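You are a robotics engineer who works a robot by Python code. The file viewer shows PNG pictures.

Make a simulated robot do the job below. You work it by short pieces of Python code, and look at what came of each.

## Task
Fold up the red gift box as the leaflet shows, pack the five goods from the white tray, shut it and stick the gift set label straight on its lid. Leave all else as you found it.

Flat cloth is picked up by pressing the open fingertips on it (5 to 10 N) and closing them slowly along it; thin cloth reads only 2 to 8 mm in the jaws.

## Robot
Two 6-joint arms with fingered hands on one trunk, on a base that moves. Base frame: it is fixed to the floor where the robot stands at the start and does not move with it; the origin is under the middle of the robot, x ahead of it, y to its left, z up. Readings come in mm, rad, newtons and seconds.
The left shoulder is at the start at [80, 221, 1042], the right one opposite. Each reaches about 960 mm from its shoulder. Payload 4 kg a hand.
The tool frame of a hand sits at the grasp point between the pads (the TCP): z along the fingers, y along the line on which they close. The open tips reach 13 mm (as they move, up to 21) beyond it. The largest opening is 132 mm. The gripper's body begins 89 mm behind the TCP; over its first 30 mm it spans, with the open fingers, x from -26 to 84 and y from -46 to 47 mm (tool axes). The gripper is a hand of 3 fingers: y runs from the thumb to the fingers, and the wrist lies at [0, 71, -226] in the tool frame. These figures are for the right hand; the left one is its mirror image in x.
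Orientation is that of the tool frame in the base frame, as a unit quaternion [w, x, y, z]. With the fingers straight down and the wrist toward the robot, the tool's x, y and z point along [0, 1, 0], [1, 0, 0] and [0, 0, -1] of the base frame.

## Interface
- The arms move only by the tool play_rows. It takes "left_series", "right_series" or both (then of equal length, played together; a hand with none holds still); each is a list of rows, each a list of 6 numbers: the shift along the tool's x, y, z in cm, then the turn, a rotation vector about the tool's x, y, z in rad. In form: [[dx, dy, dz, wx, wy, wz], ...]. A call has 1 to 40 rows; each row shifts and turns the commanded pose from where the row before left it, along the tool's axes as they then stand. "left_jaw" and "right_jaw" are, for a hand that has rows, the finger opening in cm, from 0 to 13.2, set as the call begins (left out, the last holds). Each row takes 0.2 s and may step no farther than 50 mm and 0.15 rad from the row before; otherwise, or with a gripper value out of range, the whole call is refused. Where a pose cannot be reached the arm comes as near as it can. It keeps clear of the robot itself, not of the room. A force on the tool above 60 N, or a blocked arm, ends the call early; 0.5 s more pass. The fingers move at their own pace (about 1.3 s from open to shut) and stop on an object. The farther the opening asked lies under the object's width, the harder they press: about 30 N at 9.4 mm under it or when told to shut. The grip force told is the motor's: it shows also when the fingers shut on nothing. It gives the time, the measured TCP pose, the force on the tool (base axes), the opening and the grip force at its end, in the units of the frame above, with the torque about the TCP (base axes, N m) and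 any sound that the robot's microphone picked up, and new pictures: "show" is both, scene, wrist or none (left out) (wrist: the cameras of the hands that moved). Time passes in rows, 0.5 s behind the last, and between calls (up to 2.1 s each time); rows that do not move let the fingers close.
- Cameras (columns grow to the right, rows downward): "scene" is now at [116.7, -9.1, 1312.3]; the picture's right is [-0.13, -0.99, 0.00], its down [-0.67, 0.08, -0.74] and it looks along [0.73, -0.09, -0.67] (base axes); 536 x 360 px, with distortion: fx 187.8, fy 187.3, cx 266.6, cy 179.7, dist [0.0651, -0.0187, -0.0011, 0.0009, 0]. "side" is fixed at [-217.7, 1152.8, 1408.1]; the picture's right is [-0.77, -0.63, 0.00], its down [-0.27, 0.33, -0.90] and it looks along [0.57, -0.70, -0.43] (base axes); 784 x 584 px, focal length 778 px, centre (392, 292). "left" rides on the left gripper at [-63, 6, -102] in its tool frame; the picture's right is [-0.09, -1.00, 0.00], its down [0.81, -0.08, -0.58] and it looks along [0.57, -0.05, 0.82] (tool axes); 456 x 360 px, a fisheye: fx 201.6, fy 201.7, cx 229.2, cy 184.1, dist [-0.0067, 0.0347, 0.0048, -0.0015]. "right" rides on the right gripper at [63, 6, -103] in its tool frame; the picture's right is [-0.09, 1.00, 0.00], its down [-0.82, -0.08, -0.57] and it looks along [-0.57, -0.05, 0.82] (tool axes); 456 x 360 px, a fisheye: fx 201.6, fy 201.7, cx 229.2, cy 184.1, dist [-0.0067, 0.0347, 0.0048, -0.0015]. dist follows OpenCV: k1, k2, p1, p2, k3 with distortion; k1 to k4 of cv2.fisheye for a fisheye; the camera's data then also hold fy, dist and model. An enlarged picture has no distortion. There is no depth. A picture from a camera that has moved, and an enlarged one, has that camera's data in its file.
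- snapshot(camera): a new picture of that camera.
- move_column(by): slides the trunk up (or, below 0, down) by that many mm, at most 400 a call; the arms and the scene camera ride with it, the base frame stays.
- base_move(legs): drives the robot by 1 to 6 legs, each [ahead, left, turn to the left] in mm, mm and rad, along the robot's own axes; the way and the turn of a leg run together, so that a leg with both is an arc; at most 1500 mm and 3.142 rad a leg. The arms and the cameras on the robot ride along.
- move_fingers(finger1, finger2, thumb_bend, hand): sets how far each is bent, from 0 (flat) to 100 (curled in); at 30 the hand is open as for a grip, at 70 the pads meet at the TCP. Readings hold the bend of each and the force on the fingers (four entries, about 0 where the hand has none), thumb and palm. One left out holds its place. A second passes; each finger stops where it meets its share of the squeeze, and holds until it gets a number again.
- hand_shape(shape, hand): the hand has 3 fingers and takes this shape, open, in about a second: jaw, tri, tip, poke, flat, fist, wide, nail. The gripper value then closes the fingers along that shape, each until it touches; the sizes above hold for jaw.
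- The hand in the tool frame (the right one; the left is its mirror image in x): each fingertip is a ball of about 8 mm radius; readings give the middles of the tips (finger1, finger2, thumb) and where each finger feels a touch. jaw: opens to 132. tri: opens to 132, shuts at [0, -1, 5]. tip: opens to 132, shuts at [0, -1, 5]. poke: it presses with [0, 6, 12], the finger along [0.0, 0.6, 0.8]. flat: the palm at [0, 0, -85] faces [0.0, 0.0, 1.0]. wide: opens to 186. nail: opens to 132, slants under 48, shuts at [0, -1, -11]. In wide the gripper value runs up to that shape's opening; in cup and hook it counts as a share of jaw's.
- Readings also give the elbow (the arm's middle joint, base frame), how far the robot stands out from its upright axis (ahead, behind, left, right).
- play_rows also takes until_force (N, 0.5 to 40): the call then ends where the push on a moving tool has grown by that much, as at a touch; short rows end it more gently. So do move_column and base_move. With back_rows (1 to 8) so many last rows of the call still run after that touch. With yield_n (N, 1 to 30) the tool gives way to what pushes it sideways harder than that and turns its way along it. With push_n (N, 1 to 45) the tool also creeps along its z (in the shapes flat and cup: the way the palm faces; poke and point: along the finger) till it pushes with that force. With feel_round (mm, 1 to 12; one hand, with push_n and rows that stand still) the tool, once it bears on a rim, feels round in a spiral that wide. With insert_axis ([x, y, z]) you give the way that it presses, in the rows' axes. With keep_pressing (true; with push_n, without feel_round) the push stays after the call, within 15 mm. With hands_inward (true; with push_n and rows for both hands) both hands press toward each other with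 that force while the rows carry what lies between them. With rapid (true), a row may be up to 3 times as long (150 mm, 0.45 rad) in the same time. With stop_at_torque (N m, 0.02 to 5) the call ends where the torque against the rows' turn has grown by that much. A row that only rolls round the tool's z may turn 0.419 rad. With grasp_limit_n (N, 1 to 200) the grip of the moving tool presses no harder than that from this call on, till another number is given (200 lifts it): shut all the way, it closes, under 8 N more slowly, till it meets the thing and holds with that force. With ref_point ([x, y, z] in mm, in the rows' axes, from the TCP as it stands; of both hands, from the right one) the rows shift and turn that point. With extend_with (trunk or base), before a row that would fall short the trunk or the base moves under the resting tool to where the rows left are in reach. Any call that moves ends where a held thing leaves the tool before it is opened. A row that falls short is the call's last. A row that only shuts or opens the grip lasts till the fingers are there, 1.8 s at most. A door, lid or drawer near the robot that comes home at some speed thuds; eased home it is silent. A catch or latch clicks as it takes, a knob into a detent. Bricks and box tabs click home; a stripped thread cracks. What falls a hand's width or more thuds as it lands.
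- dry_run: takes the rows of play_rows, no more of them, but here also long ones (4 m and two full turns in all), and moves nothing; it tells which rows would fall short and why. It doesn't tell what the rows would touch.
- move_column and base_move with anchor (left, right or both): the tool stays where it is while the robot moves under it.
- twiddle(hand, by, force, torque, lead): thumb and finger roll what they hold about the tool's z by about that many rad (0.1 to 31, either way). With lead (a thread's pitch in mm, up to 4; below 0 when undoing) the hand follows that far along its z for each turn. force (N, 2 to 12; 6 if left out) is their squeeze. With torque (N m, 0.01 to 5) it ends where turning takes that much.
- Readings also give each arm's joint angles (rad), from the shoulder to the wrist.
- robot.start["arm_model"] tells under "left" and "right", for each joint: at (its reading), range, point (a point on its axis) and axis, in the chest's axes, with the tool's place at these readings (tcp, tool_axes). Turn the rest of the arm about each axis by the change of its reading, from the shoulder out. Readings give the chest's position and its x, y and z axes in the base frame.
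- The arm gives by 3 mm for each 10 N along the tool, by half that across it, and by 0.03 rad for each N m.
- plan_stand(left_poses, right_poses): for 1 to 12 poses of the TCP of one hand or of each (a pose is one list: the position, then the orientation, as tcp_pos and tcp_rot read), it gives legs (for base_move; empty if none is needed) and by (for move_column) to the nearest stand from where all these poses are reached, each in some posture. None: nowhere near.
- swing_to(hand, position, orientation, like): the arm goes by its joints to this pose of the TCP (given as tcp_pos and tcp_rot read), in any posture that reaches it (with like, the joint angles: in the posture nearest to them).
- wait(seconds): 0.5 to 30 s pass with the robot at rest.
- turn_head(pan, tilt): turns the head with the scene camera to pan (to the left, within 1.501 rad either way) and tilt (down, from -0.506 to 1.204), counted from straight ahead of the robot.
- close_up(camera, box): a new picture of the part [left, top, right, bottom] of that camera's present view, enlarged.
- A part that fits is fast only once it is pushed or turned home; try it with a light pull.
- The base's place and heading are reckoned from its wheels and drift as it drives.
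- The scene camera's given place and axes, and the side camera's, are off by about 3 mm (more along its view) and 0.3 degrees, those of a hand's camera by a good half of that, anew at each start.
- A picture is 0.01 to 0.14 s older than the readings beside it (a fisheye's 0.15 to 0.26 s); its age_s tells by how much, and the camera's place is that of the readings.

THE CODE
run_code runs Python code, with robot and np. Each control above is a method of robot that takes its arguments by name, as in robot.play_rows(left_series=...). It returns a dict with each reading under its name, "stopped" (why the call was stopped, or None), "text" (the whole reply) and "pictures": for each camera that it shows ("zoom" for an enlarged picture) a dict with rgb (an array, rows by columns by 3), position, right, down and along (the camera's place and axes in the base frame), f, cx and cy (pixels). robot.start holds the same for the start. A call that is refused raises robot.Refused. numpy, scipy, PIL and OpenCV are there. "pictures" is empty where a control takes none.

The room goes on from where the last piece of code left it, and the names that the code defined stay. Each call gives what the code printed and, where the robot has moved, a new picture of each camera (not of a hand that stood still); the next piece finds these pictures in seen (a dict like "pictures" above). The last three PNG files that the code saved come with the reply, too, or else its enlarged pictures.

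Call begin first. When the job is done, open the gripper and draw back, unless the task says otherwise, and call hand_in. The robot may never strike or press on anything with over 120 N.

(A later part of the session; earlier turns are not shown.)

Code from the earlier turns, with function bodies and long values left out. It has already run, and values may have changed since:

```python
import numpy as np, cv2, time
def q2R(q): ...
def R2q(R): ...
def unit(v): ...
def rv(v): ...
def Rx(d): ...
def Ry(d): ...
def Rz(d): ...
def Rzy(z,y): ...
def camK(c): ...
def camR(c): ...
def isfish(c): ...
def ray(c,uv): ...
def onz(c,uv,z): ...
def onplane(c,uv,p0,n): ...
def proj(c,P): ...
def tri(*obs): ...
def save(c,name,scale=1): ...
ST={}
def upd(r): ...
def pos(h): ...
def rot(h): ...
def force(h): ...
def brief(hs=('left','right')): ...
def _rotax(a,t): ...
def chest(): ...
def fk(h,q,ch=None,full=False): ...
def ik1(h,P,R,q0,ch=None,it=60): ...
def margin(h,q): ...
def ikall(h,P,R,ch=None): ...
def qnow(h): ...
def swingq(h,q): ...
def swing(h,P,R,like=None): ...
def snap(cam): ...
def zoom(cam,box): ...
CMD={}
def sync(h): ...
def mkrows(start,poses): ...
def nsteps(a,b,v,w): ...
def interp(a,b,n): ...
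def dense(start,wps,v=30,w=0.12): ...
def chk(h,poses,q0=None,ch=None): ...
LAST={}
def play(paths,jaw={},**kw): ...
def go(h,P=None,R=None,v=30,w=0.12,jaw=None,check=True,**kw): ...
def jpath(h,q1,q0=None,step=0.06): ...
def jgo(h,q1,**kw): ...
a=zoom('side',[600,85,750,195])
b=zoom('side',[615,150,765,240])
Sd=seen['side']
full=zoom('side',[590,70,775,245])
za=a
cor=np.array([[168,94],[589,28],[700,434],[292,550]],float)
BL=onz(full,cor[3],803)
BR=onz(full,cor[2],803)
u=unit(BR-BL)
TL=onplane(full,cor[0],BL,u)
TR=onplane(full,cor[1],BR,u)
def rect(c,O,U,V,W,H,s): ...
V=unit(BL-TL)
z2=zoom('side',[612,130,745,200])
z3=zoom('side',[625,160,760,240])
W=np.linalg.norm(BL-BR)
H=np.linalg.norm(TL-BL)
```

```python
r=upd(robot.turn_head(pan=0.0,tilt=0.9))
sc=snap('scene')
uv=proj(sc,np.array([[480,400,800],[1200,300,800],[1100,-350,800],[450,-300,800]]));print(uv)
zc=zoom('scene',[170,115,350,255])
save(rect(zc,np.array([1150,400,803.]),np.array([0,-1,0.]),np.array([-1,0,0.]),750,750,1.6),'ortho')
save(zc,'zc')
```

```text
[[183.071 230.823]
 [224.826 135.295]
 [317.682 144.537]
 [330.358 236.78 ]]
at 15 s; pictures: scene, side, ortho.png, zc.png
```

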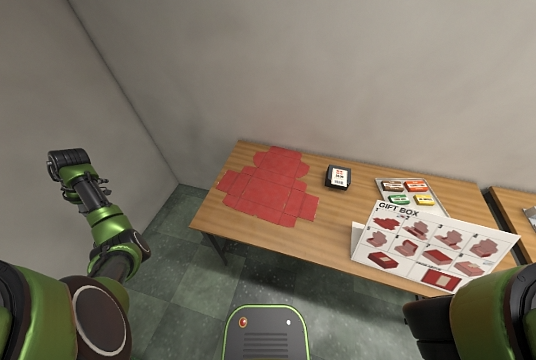

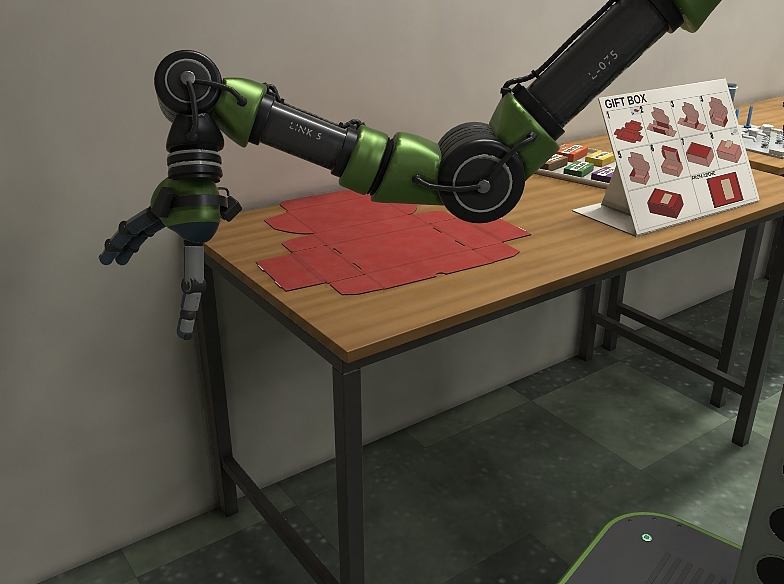

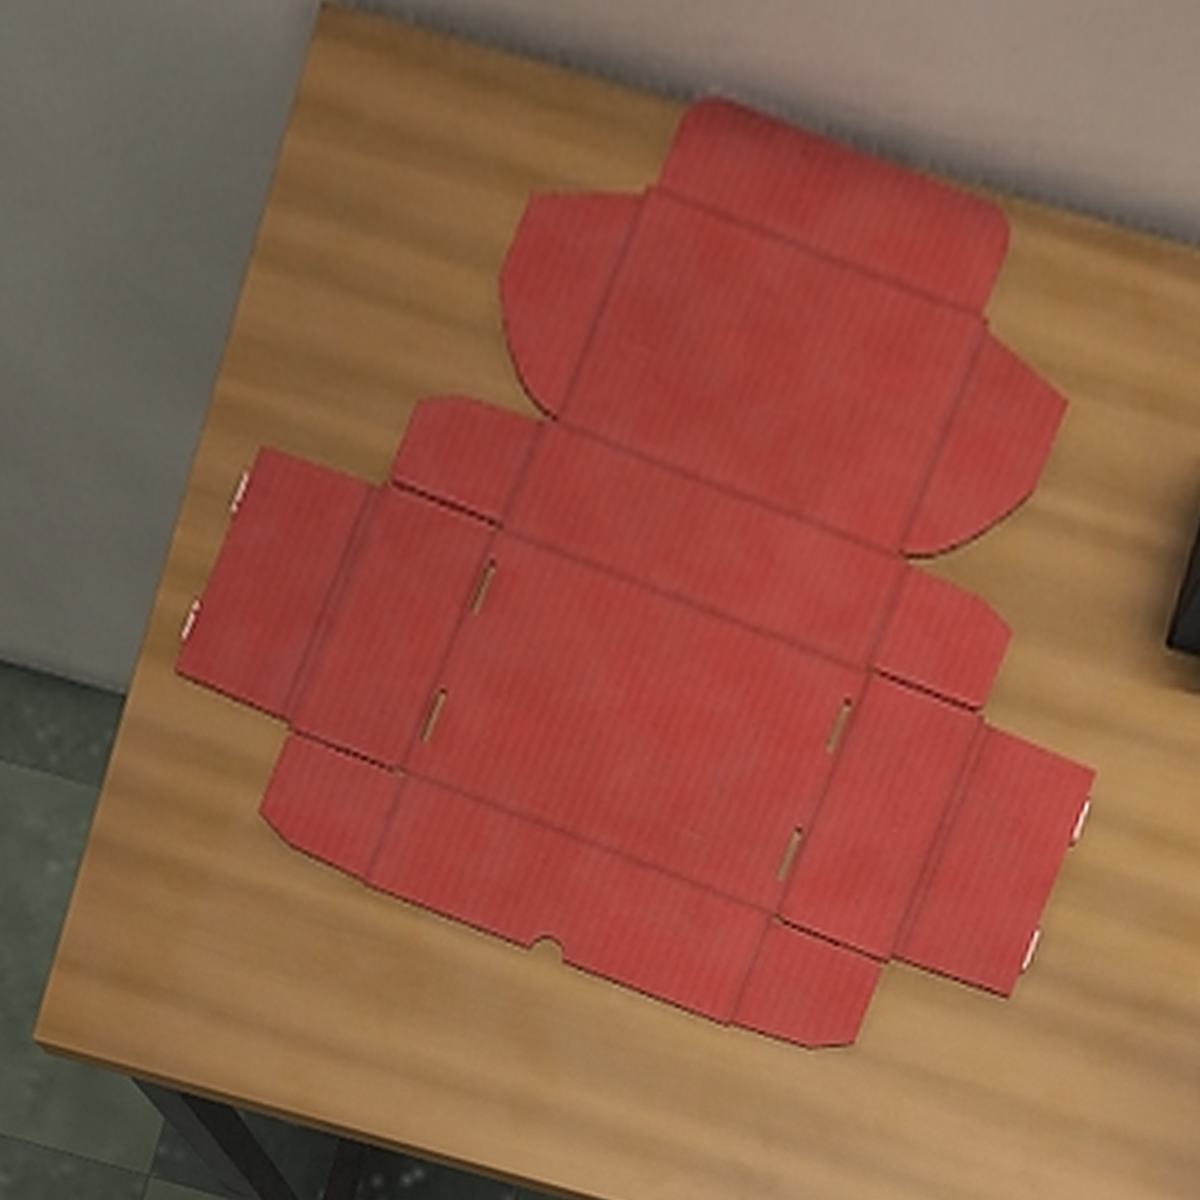

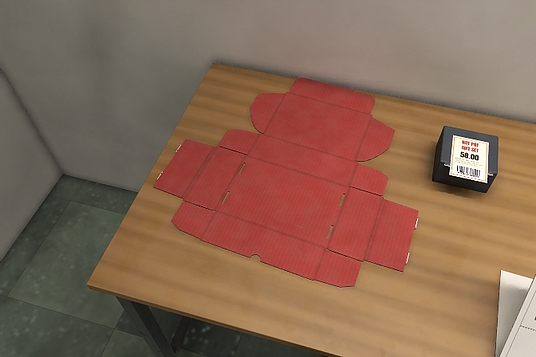

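```python
lib = r'''
class Frame:
    def __init__(s,x,y,deg,z=800.): s.set(x,y,deg,z)
    def set(s,x,y,deg,z=None):
        if z is None: z=s.O[2]
        s.O=np.array([x,y,z],float); s.deg=deg; a=np.radians(deg)
        s.V=np.array([np.cos(a),np.sin(a),0]); s.U=np.array([np.sin(a),-np.cos(a),0]); s.M=np.c_[s.U,s.V,[0,0,1.]]
    def w(s,p): return s.O+np.array(p,float)@s.M.T
    def l(s,P): return (np.array(P,float)-s.O)@s.M
    def d(s,v): return np.array(v,float)@s.M.T
    def R(s,Rl): return s.M@Rl
def rect(c,O,U,V,W,H,s):
    xs,ys=np.meshgrid(np.arange(int(W*s))/s,np.arange(int(H*s))/s)
    P=O+xs[...,None]*U+ys[...,None]*V
    uv=proj(c,P.reshape(-1,3)).reshape(xs.shape+(2,)).astype('float32')
    return cv2.remap(np.ascontiguousarray(c['rgb']).astype('uint8'),uv[...,0],uv[...,1],cv2.INTER_CUBIC)
def ortho(c,F,u0,u1,v0,v1,z=3,s=2,grid=50,tick=10):
    im=rect(c,F.w([u0,v1,z]),F.U,-F.V,u1-u0,v1-v0,s).copy()
    for u in range(int(np.ceil(u0/grid))*grid,int(u1)+1,grid):
        cv2.putText(im,str(u),(int((u-u0)*s)+2,12),0,0.4,(255,255,0),1)
        for v in range(int(np.ceil(v0/tick))*tick,int(v1)+1,tick): cv2.circle(im,(int(round((u-u0)*s)),int(round((v1-v)*s))),1,(0,255,255),-1)
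    for v in range(int(np.ceil(v0/grid))*grid,int(v1)+1,grid):
        cv2.putText(im,str(v),(2,int((v1-v)*s)-2),0,0.4,(255,255,0),1)
        for u in range(int(np.ceil(u0/tick))*tick,int(u1)+1,tick): cv2.circle(im,(int(round((u-u0)*s)),int(round((v1-v)*s))),1,(0,255,255),-1)
    return im
def zoomat(cam,P,half,c=None):
    c=c or snap(cam); uv=proj(c,P); H,W=c['rgb'].shape[:2]
    d=np.linalg.norm(np.array(P)-c['position']); hw=max(half/d*c['f'],W/12); hh=hw*H/W
    hw=min(hw,W/2-1); hh=min(hh,H/2-1)
    x=np.clip(uv[0],hw,W-hw); y=np.clip(uv[1],hh,H-hh)
    return zoom(cam,[x-hw,y-hh,x+hw,y+hh])
'''
open('lib5.py','w').write(lib); exec(lib)
B=Frame(699.7,0.7,-20.9)
z1=zoomat('scene',B.w([0,100,0]),380)
save(ortho(z1,B,-320,320,-200,420,s=2),'o1')
z2=zoomat('side',B.w([0,0,0]),300)
save(ortho(z2,B,-320,320,-200,200,s=2.4),'o2')
z3=zoomat('side',B.w([-200,0,0]),100)
save(z3,'o3')
```

```text
at 15 s; pictures: o1.png, o2.png, o3.png
```

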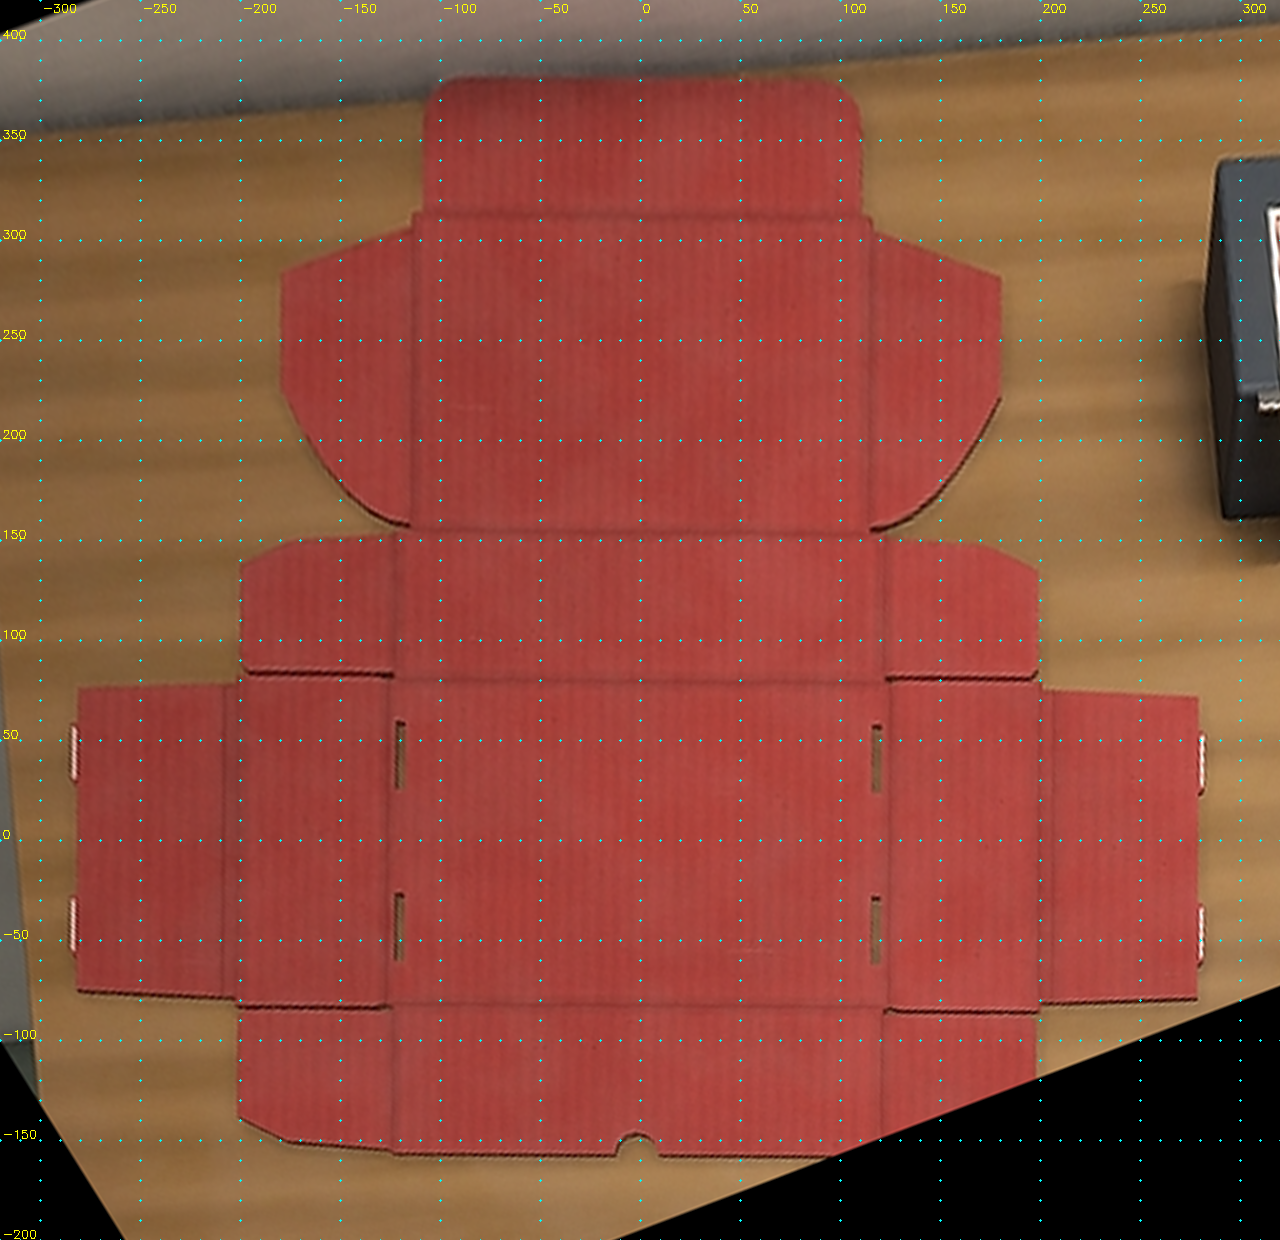

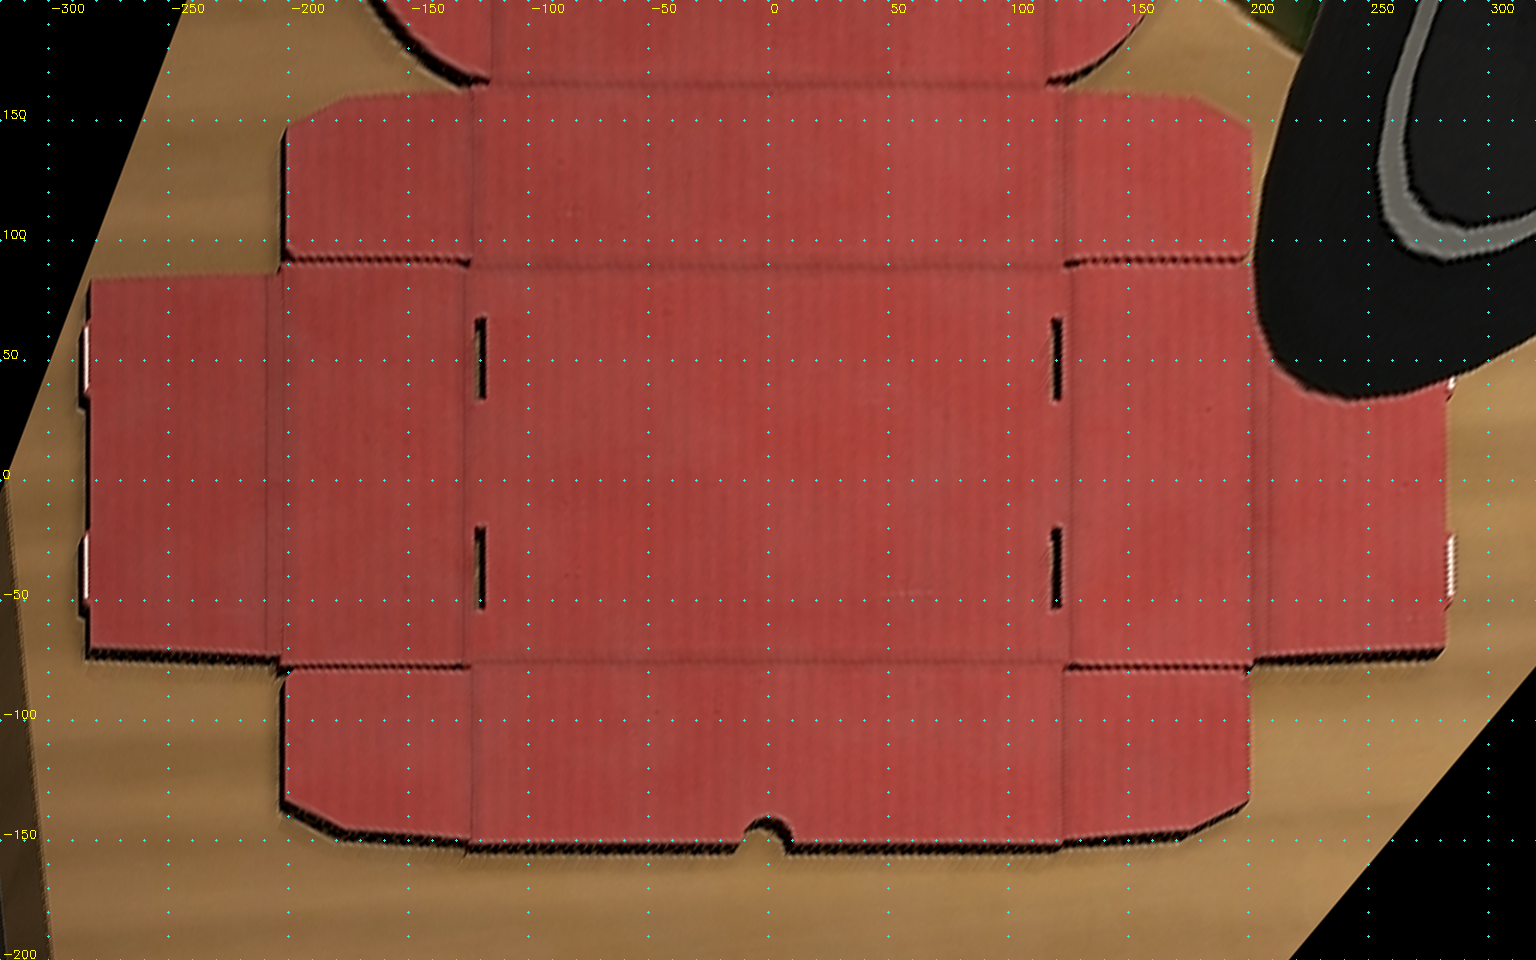

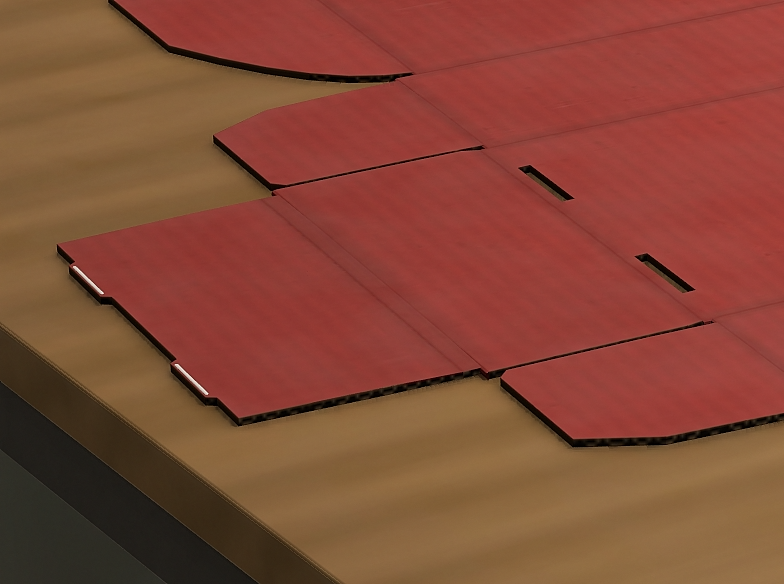

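```python
T=Frame(500,378,-15.5)
cam=np.array(Sd['position'])
P=np.array([480,620,1080.]); vd=unit(P-cam)
x=-vd; z=unit(np.array([0,0,-1.])-x*(x@[0,0,-1.])); z=rv(x*0.75)@z
for s in(0,):
    y=np.cross(z,x); R=np.c_[x,y,z]; print(R)
    ps=dense(CMD['left'],[(P,R)]); print(chk('left',ps)[:3],chk('left',ps)[3][-1]); print(proj(Sd,P))
```

```text
[[-0.744  0.254 -0.617]
 [ 0.569  0.726 -0.386]
 [ 0.35  -0.639 -0.685]]
(1.1655898107274243, 0.0, np.float64(0.54525704392415)) [ 0.809  1.396  0.     0.046  0.313 -1.984  0.641]
[218.45  230.165]
at 15 s; pictures: none, as the robot has not moved
```

```python
for P in [np.array([480,620,1080.]),np.array([500,680,1000.])]:
  vd=unit(P-cam); x=-vd
  for a in(-1.5,-1.2,-0.9,-0.6,-0.3,0,0.3):
    z=unit(np.array([0,0,-1.])-x*(x@[0,0,-1.])); z=rv(x*a)@z
    y=np.cross(z,x); R=np.c_[x,y,z]
    ps=dense(CMD['left'],[(P,R)]); c_=chk('left',ps); print(a,z,np.round(c_[:3],2),c_[3][-1],[q.round(2) for q in ikall('left',P,R)])
```

```text
-1.5 [ 0.586  0.808 -0.066] [0.   0.05 0.12] [ 0.62  -0.011  0.     2.055 -0.476 -1.319  0.088] [array([ 0.62, -0.01,  0.  ,  2.06, -0.48, -1.32,  0.09])]
-1.2 [ 0.465  0.818 -0.339] [0.   0.03 0.12] [ 0.595  0.156  0.     2.037 -0.469 -1.761  0.038] [array([ 0.59,  0.16,  0.  ,  2.04, -0.47, -1.76,  0.04])]
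-0.9 [ 0.302  0.755 -0.582] [0.15 0.   0.12] [ 0.594  0.346  0.     1.921 -0.475 -2.007  0.005] []
-0.6 [ 0.113  0.624 -0.773] [0.57 0.   0.12] [ 0.595  0.534  0.     1.764 -0.49  -2.007 -0.016] []
-0.3 [-0.086  0.438 -0.895] [0.93 0.   0.11] [ 0.598  0.723  0.     1.557 -0.486 -2.007 -0.011] []
0 [-0.278  0.212 -0.937] [1.16 0.   0.15] [ 0.633  0.929  0.     1.231 -0.347 -2.007  0.108] []
0.3 [-0.445 -0.032 -0.895] [0.84 0.   0.6 ] [ 0.715  1.359  0.     0.1   -0.028 -2.007  0.385] []
-1.5 [ 0.523  0.85  -0.064] [0.   0.08 0.14] [ 0.661  0.096  0.     1.682 -0.609 -1.114  0.219] [array([ 0.66,  0.1 ,  0.  ,  1.68, -0.61, -1.11,  0.22]), array([ 0.66,  0.1 ,  0.  ,  1.68,  2.53,  1.11, -2.92])]
-1.2 [ 0.383  0.864 -0.327] [0.   0.06 0.12] [ 0.632  0.231  0.     1.671 -0.547 -1.528  0.159] [array([ 0.63,  0.23,  0.  ,  1.67, -0.55, -1.53,  0.16]), array([ 0.63,  0.23,  0.  ,  1.67,  2.59,  1.53, -2.98])]
-0.9 [ 0.208  0.801 -0.562] [0.   0.03 0.12] [ 0.629  0.406  0.     1.546 -0.506 -1.868  0.141] [array([ 0.63,  0.41,  0.  ,  1.55, -0.51, -1.87,  0.14]), array([ 0.63,  0.41,  0.  ,  1.55,  2.64,  1.87, -3.  ])]
-0.6 [ 0.015  0.666 -0.746] [0.15 0.   0.13] [ 0.646  0.602  0.     1.31  -0.448 -2.007  0.167] []
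-0.3 [-0.18   0.472 -0.863] [0.34 0.   0.15] [ 0.672  0.835  0.     0.934 -0.341 -2.007  0.252] []
0 [-0.358  0.236 -0.903] [0.31 0.   0.24] [ 0.712  1.08   0.     0.435 -0.182 -2.007  0.376] []
0.3 [-0.505 -0.021 -0.863] [0.61 0.   0.51] [ 0.75   1.295  0.     0.035 -0.042 -1.914  0.466] []
at 15 s; pictures: none, as the robot has not moved
```

```python
print('room corner',onz(sc,(179,183),0),onz(sc,(100,262),0))
P=np.array([500,660,1020.]); vd=unit(P-cam); x=-vd
z=unit(np.array([0,0,-1.])-x*(x@[0,0,-1.])); z=rv(x*-1.2)@z; R=np.c_[x,np.cross(z,x),z]
go('left',P,R); brief('left')
def handpic(h,label,W=260,H=300,s=2.0,axis='x'):
    c=zoomat('side',pos(h)+rot(h)@[0,0,-90],230); R=rot(h); p=pos(h)
    im=rect(c,p+R@[0,-130,-250],R[:,1],R[:,2],W,H,s).copy()
    for yy in range(-120,130,20):
        for zz in range(-240,50,20): cv2.circle(im,(int((yy+130)*s),int((zz+250)*s)),1,(255,255,0) if yy and zz else (255,0,0),-1)
    cv2.putText(im,label,(5,20),0,0.6,(255,255,255),2)
    print(label,ST[h+'_fingertips'],ST[h+'_bend'],ST[h+'_finger_gap'])
    return im
def setjaw(h,g,n=3,**kw):
    return play({h:[CMD[h]]*n},{h:g},**kw)
ims=[handpic('left','jaw132')]
setjaw('left',60); ims.append(handpic('left','jaw60'))
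setjaw('left',5); ims.append(handpic('left','jaw5'))
save(np.hstack(ims),'h1')
ims=[]
upd(robot.hand_shape(shape='nail',hand='left')); ims.append(handpic('left','nail open'))
setjaw('left',40); ims.append(handpic('left','nail40'))
setjaw('left',15); ims.append(handpic('left','nail15'))
save(np.hstack(ims),'h2')
ims=[]
for s_ in('poke','flat','wide'):
    upd(robot.hand_shape(shape=s_,hand='left')); ims.append(handpic('left',s_))
save(np.hstack(ims),'h3')
```

```text
room corner [1376.294  966.79    -0.   ] [ 564.923 1359.899    0.   ]
left p [ 498.4  660.3 1021.7] z [ 0.41  0.85 -0.33] y [0.52 0.09 0.85] F [-0.6  0.  -0.2] gap 132.0 gf 0.0 q [ 0.61  0.2   0.    1.78 -0.52 -1.6   0.13]
jaw132 [[-12.1, 73.4, 4.9], [12.5, 73.5, 5.0], [-0.6, -75.3, 3.8]] [30.0, 30.0, 30.0] 132.0
jaw60 [[-11.6, 36.8, 5.4], [11.6, 37.0, 5.3], [-0.1, -39.4, 3.4]] [52.0, 52.0, 51.0] 59.4
jaw5 [[-12.2, 10.1, 4.6], [11.3, 9.7, 5.4], [-0.6, -11.1, 4.5]] [69.0, 69.0, 69.0] 3.7
nail open [[-11.5, 71.9, 6.1], [12.3, 71.3, 6.4], [0.1, -73.1, 4.9]] [32.0, 32.0, 30.0] 131.2
nail40 [[-12.1, 27.6, -10.7], [12.1, 27.7, -11.4], [0.0, -28.4, -12.8]] [62.0, 62.0, 48.0] 39.6
nail15 [[-11.6, 15.2, -10.9], [12.0, 15.1, -10.6], [0.4, -17.1, -12.3]] [71.0, 71.0, 51.0] 14.9
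poke [[-12.1, 13.0, -20.0], [12.0, 13.4, -19.2], [0.6, 26.7, -10.8]] [75.0, 75.0, 71.0] 0.3
flat [[-12.2, 11.1, 13.2], [11.6, 10.6, 14.1], [-0.1, 18.7, 4.0]] [64.0, 64.0, 6.0] 125.8
wide [[-11.8, 98.9, -9.2], [12.4, 98.3, -8.8], [0.1, -96.6, -8.2]] [6.0, 6.0, 13.0] 185.9
at 30 s; pictures: scene, left, side, h1.png, h2.png, h3.png
```

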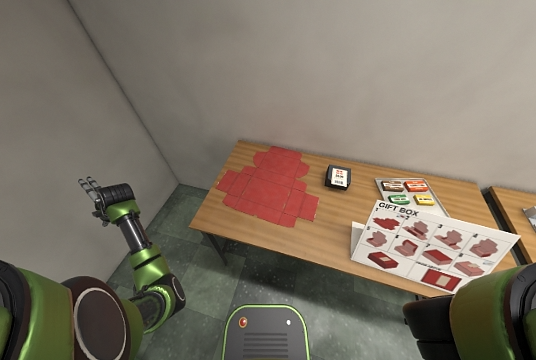

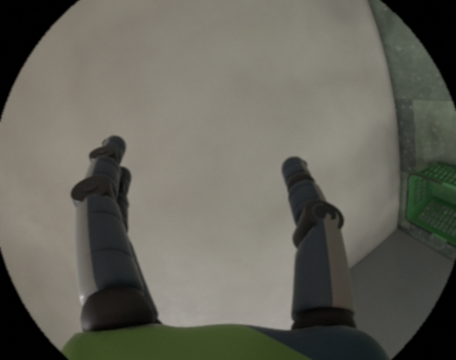

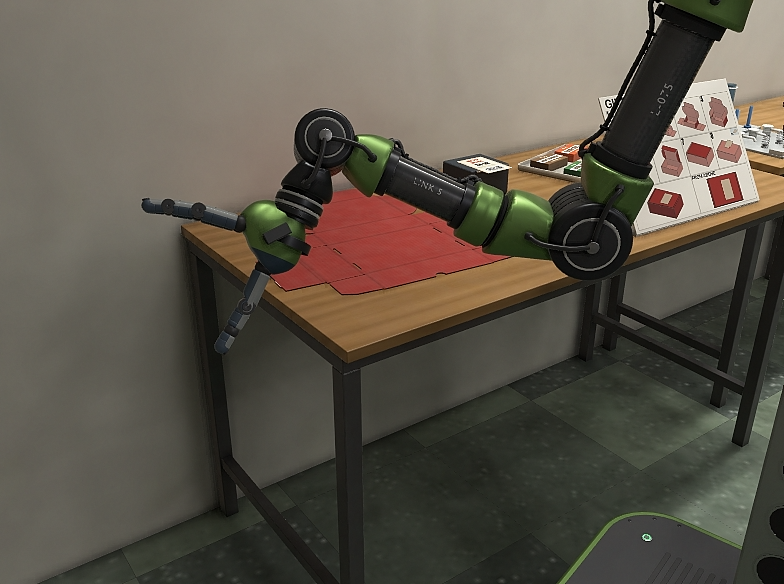

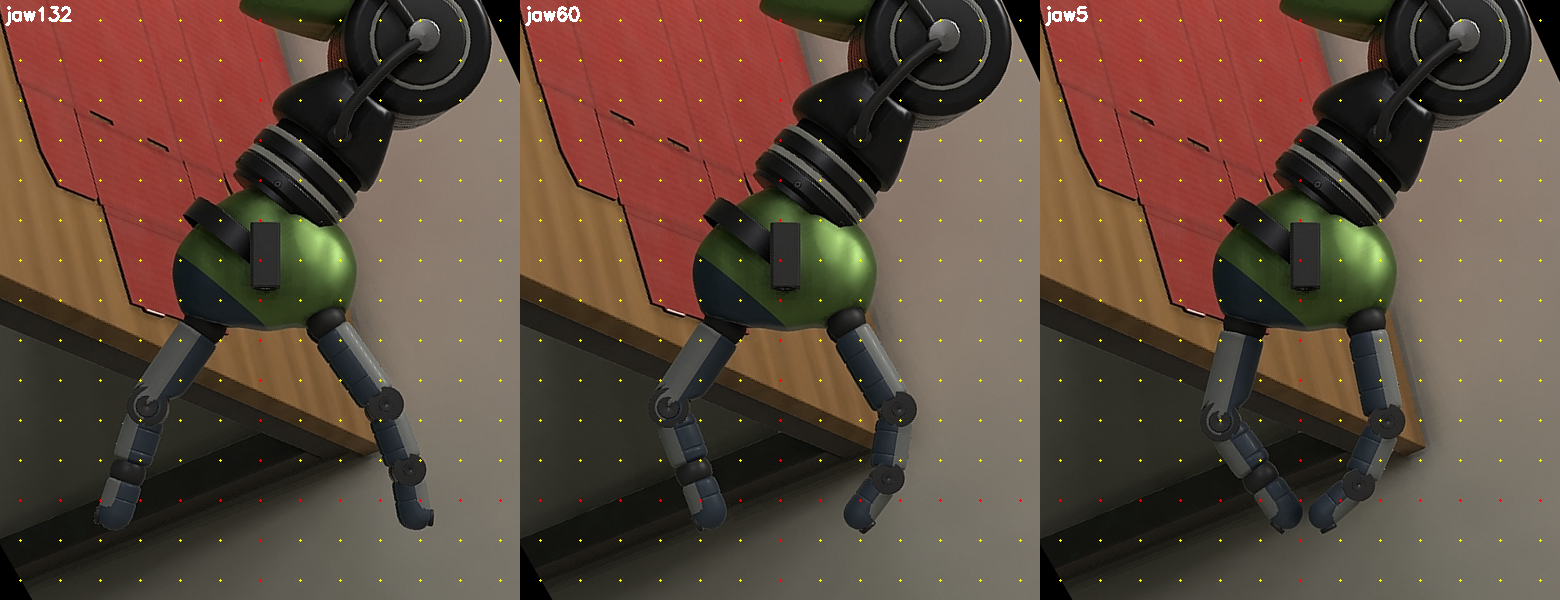

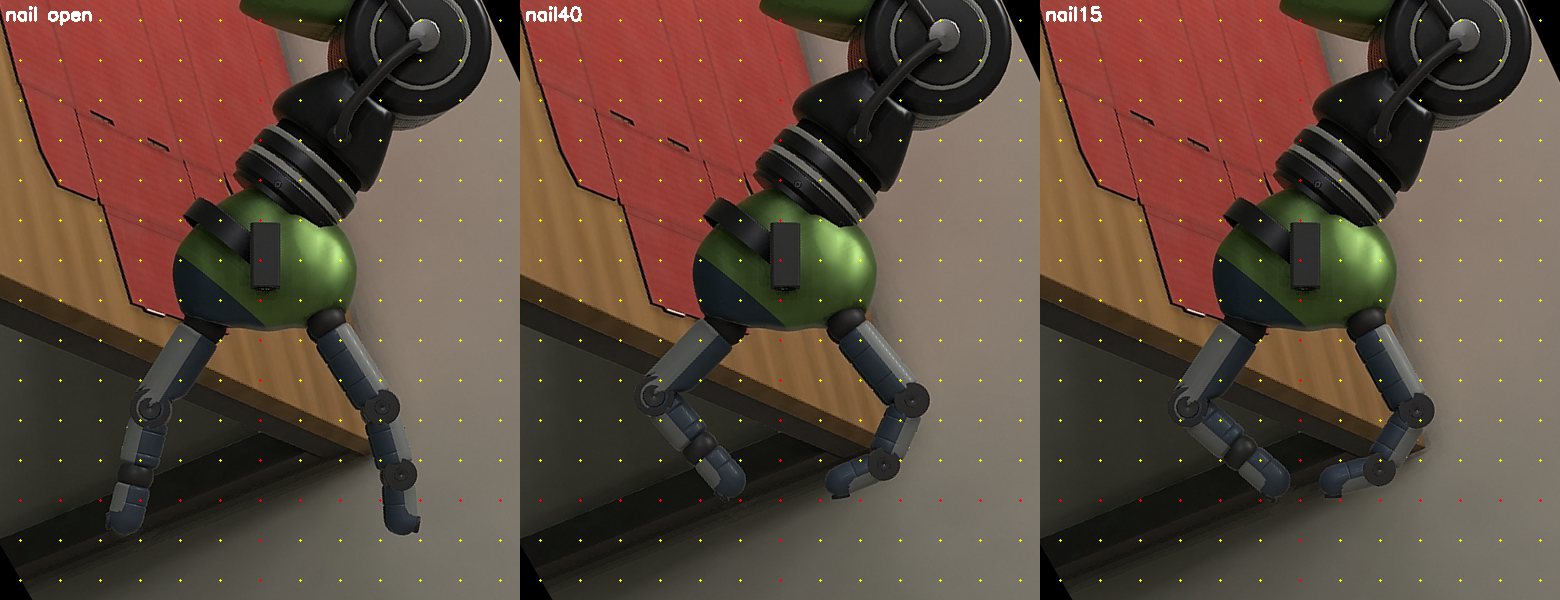

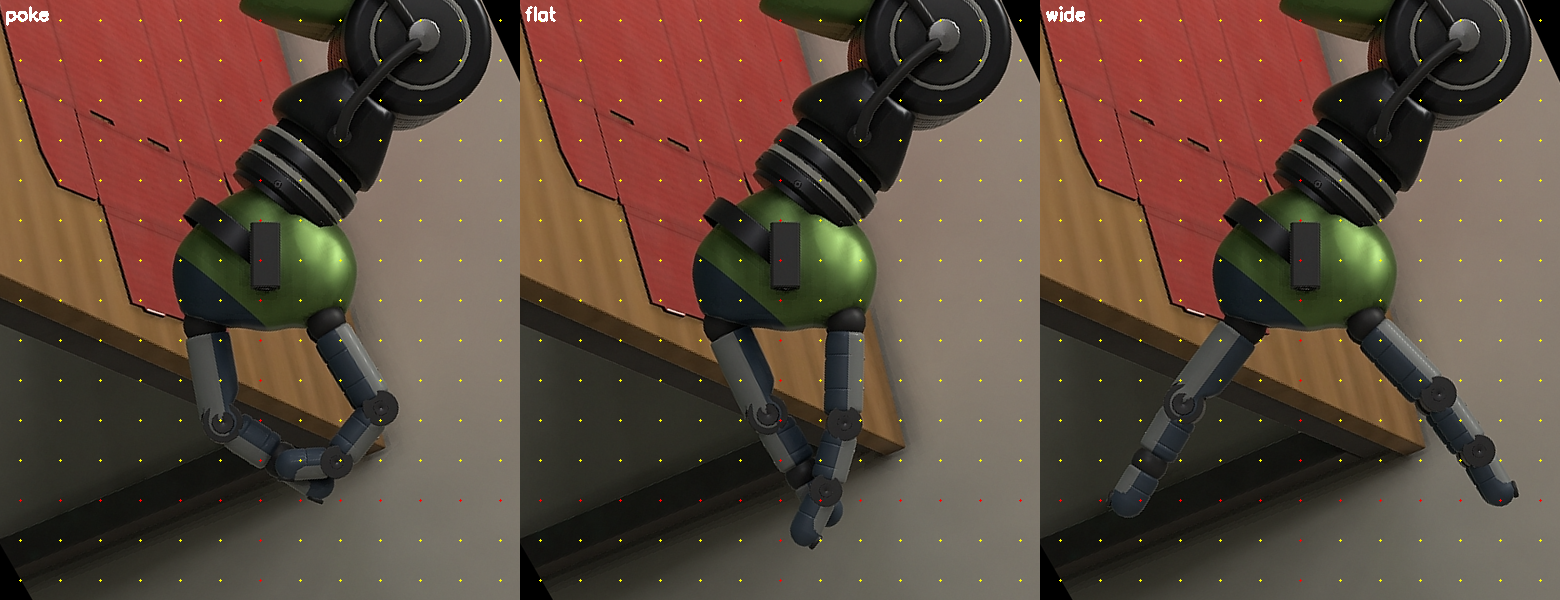

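```python
def tippic(h,label,s=6.0):
    c=zoomat('side',pos(h)+rot(h)@[0,0,-20],60); R=rot(h); p=pos(h)
    im=rect(c,p+R@[0,-60,-50],R[:,1],R[:,2],120,75,s).copy()
    for yy in range(-60,61,10):
        for zz in range(-50,26,10): cv2.circle(im,(int((yy+60)*s),int((zz+50)*s)),1,(255,255,0) if yy and zz else (255,0,0),-1)
    cv2.putText(im,label,(5,20),0,0.6,(255,255,255),2)
    print(label,ST[h+'_fingertips'],ST[h+'_bend'],ST[h+'_finger_gap'])
    return im
upd(robot.hand_shape(shape='nail',hand='left'))
setjaw('left',30); a1=tippic('left','nail30')
setjaw('left',0); a2=tippic('left','nail0')
upd(robot.hand_shape(shape='tip',hand='left')); setjaw('left',10); a3=tippic('left','tip10')
upd(robot.hand_shape(shape='jaw',hand='left')); setjaw('left',0); a4=tippic('left','jaw0')
save(np.vstack([np.hstack([a1,a2]),np.hstack([a3,a4])]),'h1')
ims=[]
upd(robot.move_fingers(finger1=0,finger2=0,thumb_bend=0,hand='left')); ims.append(handpic('left','0 0 0'))
upd(robot.move_fingers(finger1=40,finger2=40,thumb_bend=100,hand='left')); ims.append(handpic('left','40 40 100'))
upd(robot.move_fingers(finger1=100,finger2=100,thumb_bend=30,hand='left')); ims.append(handpic('left','100 100 30'))
save(np.hstack(ims),'h2')
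print(LAST['r']['text'])
```

```text
nail30 [[-12.4, 22.6, -11.0], [11.8, 22.8, -11.1], [0.9, -24.5, -12.0]] [66.0, 66.0, 48.0] 30.2
nail0 [[-12.2, 2.5, -13.4], [12.5, 2.1, -12.3], [0.2, 0.9, -16.0]] [78.0, 78.0, 63.0] 0.0
tip10 [[-12.1, 13.0, 5.2], [11.8, 11.6, 5.0], [0.2, -13.9, 3.7]] [67.0, 67.0, 67.0] 10.4
jaw0 [[-12.1, 0.7, 2.8], [11.6, 1.1, 1.8], [-0.5, 2.3, 0.6]] [73.0, 73.0, 74.0] 0.2
0 0 0 [[-12.3, 73.1, 4.1], [11.4, 72.5, 4.0], [-0.1, -92.9, -6.4]] [31.0, 31.0, 27.0] 151.3
40 40 100 [[-11.1, 56.9, 5.7], [12.3, 58.9, 4.7], [-0.5, 14.0, -11.1]] [40.0, 40.0, 88.0] 32.4
100 100 30 [[-11.7, -14.3, -16.8], [12.2, -12.4, -15.8], [-0.5, -73.4, 5.5]] [85.0, 85.0, 29.0] 49.4
t: 46.4
left_tcp_pos: [498.2, 660.5, 1021.6]
left_tcp_rot: [0.001, 0.352, 0.737, 0.577]
left_wrist_force: [-0.5, 0.3, 0.5]
left_mean force: [-0.09, -0.19, -0.02]
left_torque: [-0.02, -0.01, -0.02]
left_finger_gap: 0.2
left_finger_force: 30.1
left_shape: jaw
left_bend: [73.0, 73.0, 74.0]
left_finger forces: [0.1, 0.0, 0.0, 0.1, 0.1, 0.0]
left_fingertips: [[-12.1, 0.7, 2.8], [11.6, 1.1, 1.8], [-0.5, 2.3, 0.6]]
left_joint angles: [0.613, 0.204, 0.0, 1.784, -0.52, -1.597, 0.126]
left_elbow: [172.0, 285.0, 1053.8]
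right_tcp_pos: [115.6, -722.8, 1436.1]
right_tcp_rot: [0.929, -0.368, -0.014, 0.033]
right_wrist_force: [0.4, -0.2, 0.4]
right_mean force: [0.03, -0.07, 0.04]
right_torque: [-0.01, 0.01, 0.0]
right_finger_gap: 132.1
right_finger_force: 0.0
right_shape: jaw
right_bend: [30.0, 30.0, 30.0]
right_finger forces: [0.0, 0.2, 0.0, 0.1, 0.0, 0.1]
right_fingertips: [[11.4, 73.8, 5.2], [-11.8, 73.8, 5.2], [-0.5, -75.6, 4.0]]
right_joint angles: [1.503, 0.696, 0.0, 1.208, 0.002, 1.297, 0.002]
right_elbow: [100.1, -491.1, 1150.8]
left joints allow a turn about the tool's z of: [3.142, -2.618]
trunk travel left (down, up): [-665.0, 175.0]
robot x, y, heading: [3.6, -1.2, -0.002]
stands out: [526.0, 290.0, 681.0, 869.0]
chest position: [0.8, -1.0, 1412.4]
chest axes: [[1.0, 0.0, -0.0014], [0.0, 1.0, 0.001], [0.0014, -0.001, 1.0]]
head pan, tilt: [0.0, 0.902]
at 51 s; pictures: scene, left, side, h1.png, h2.png
```

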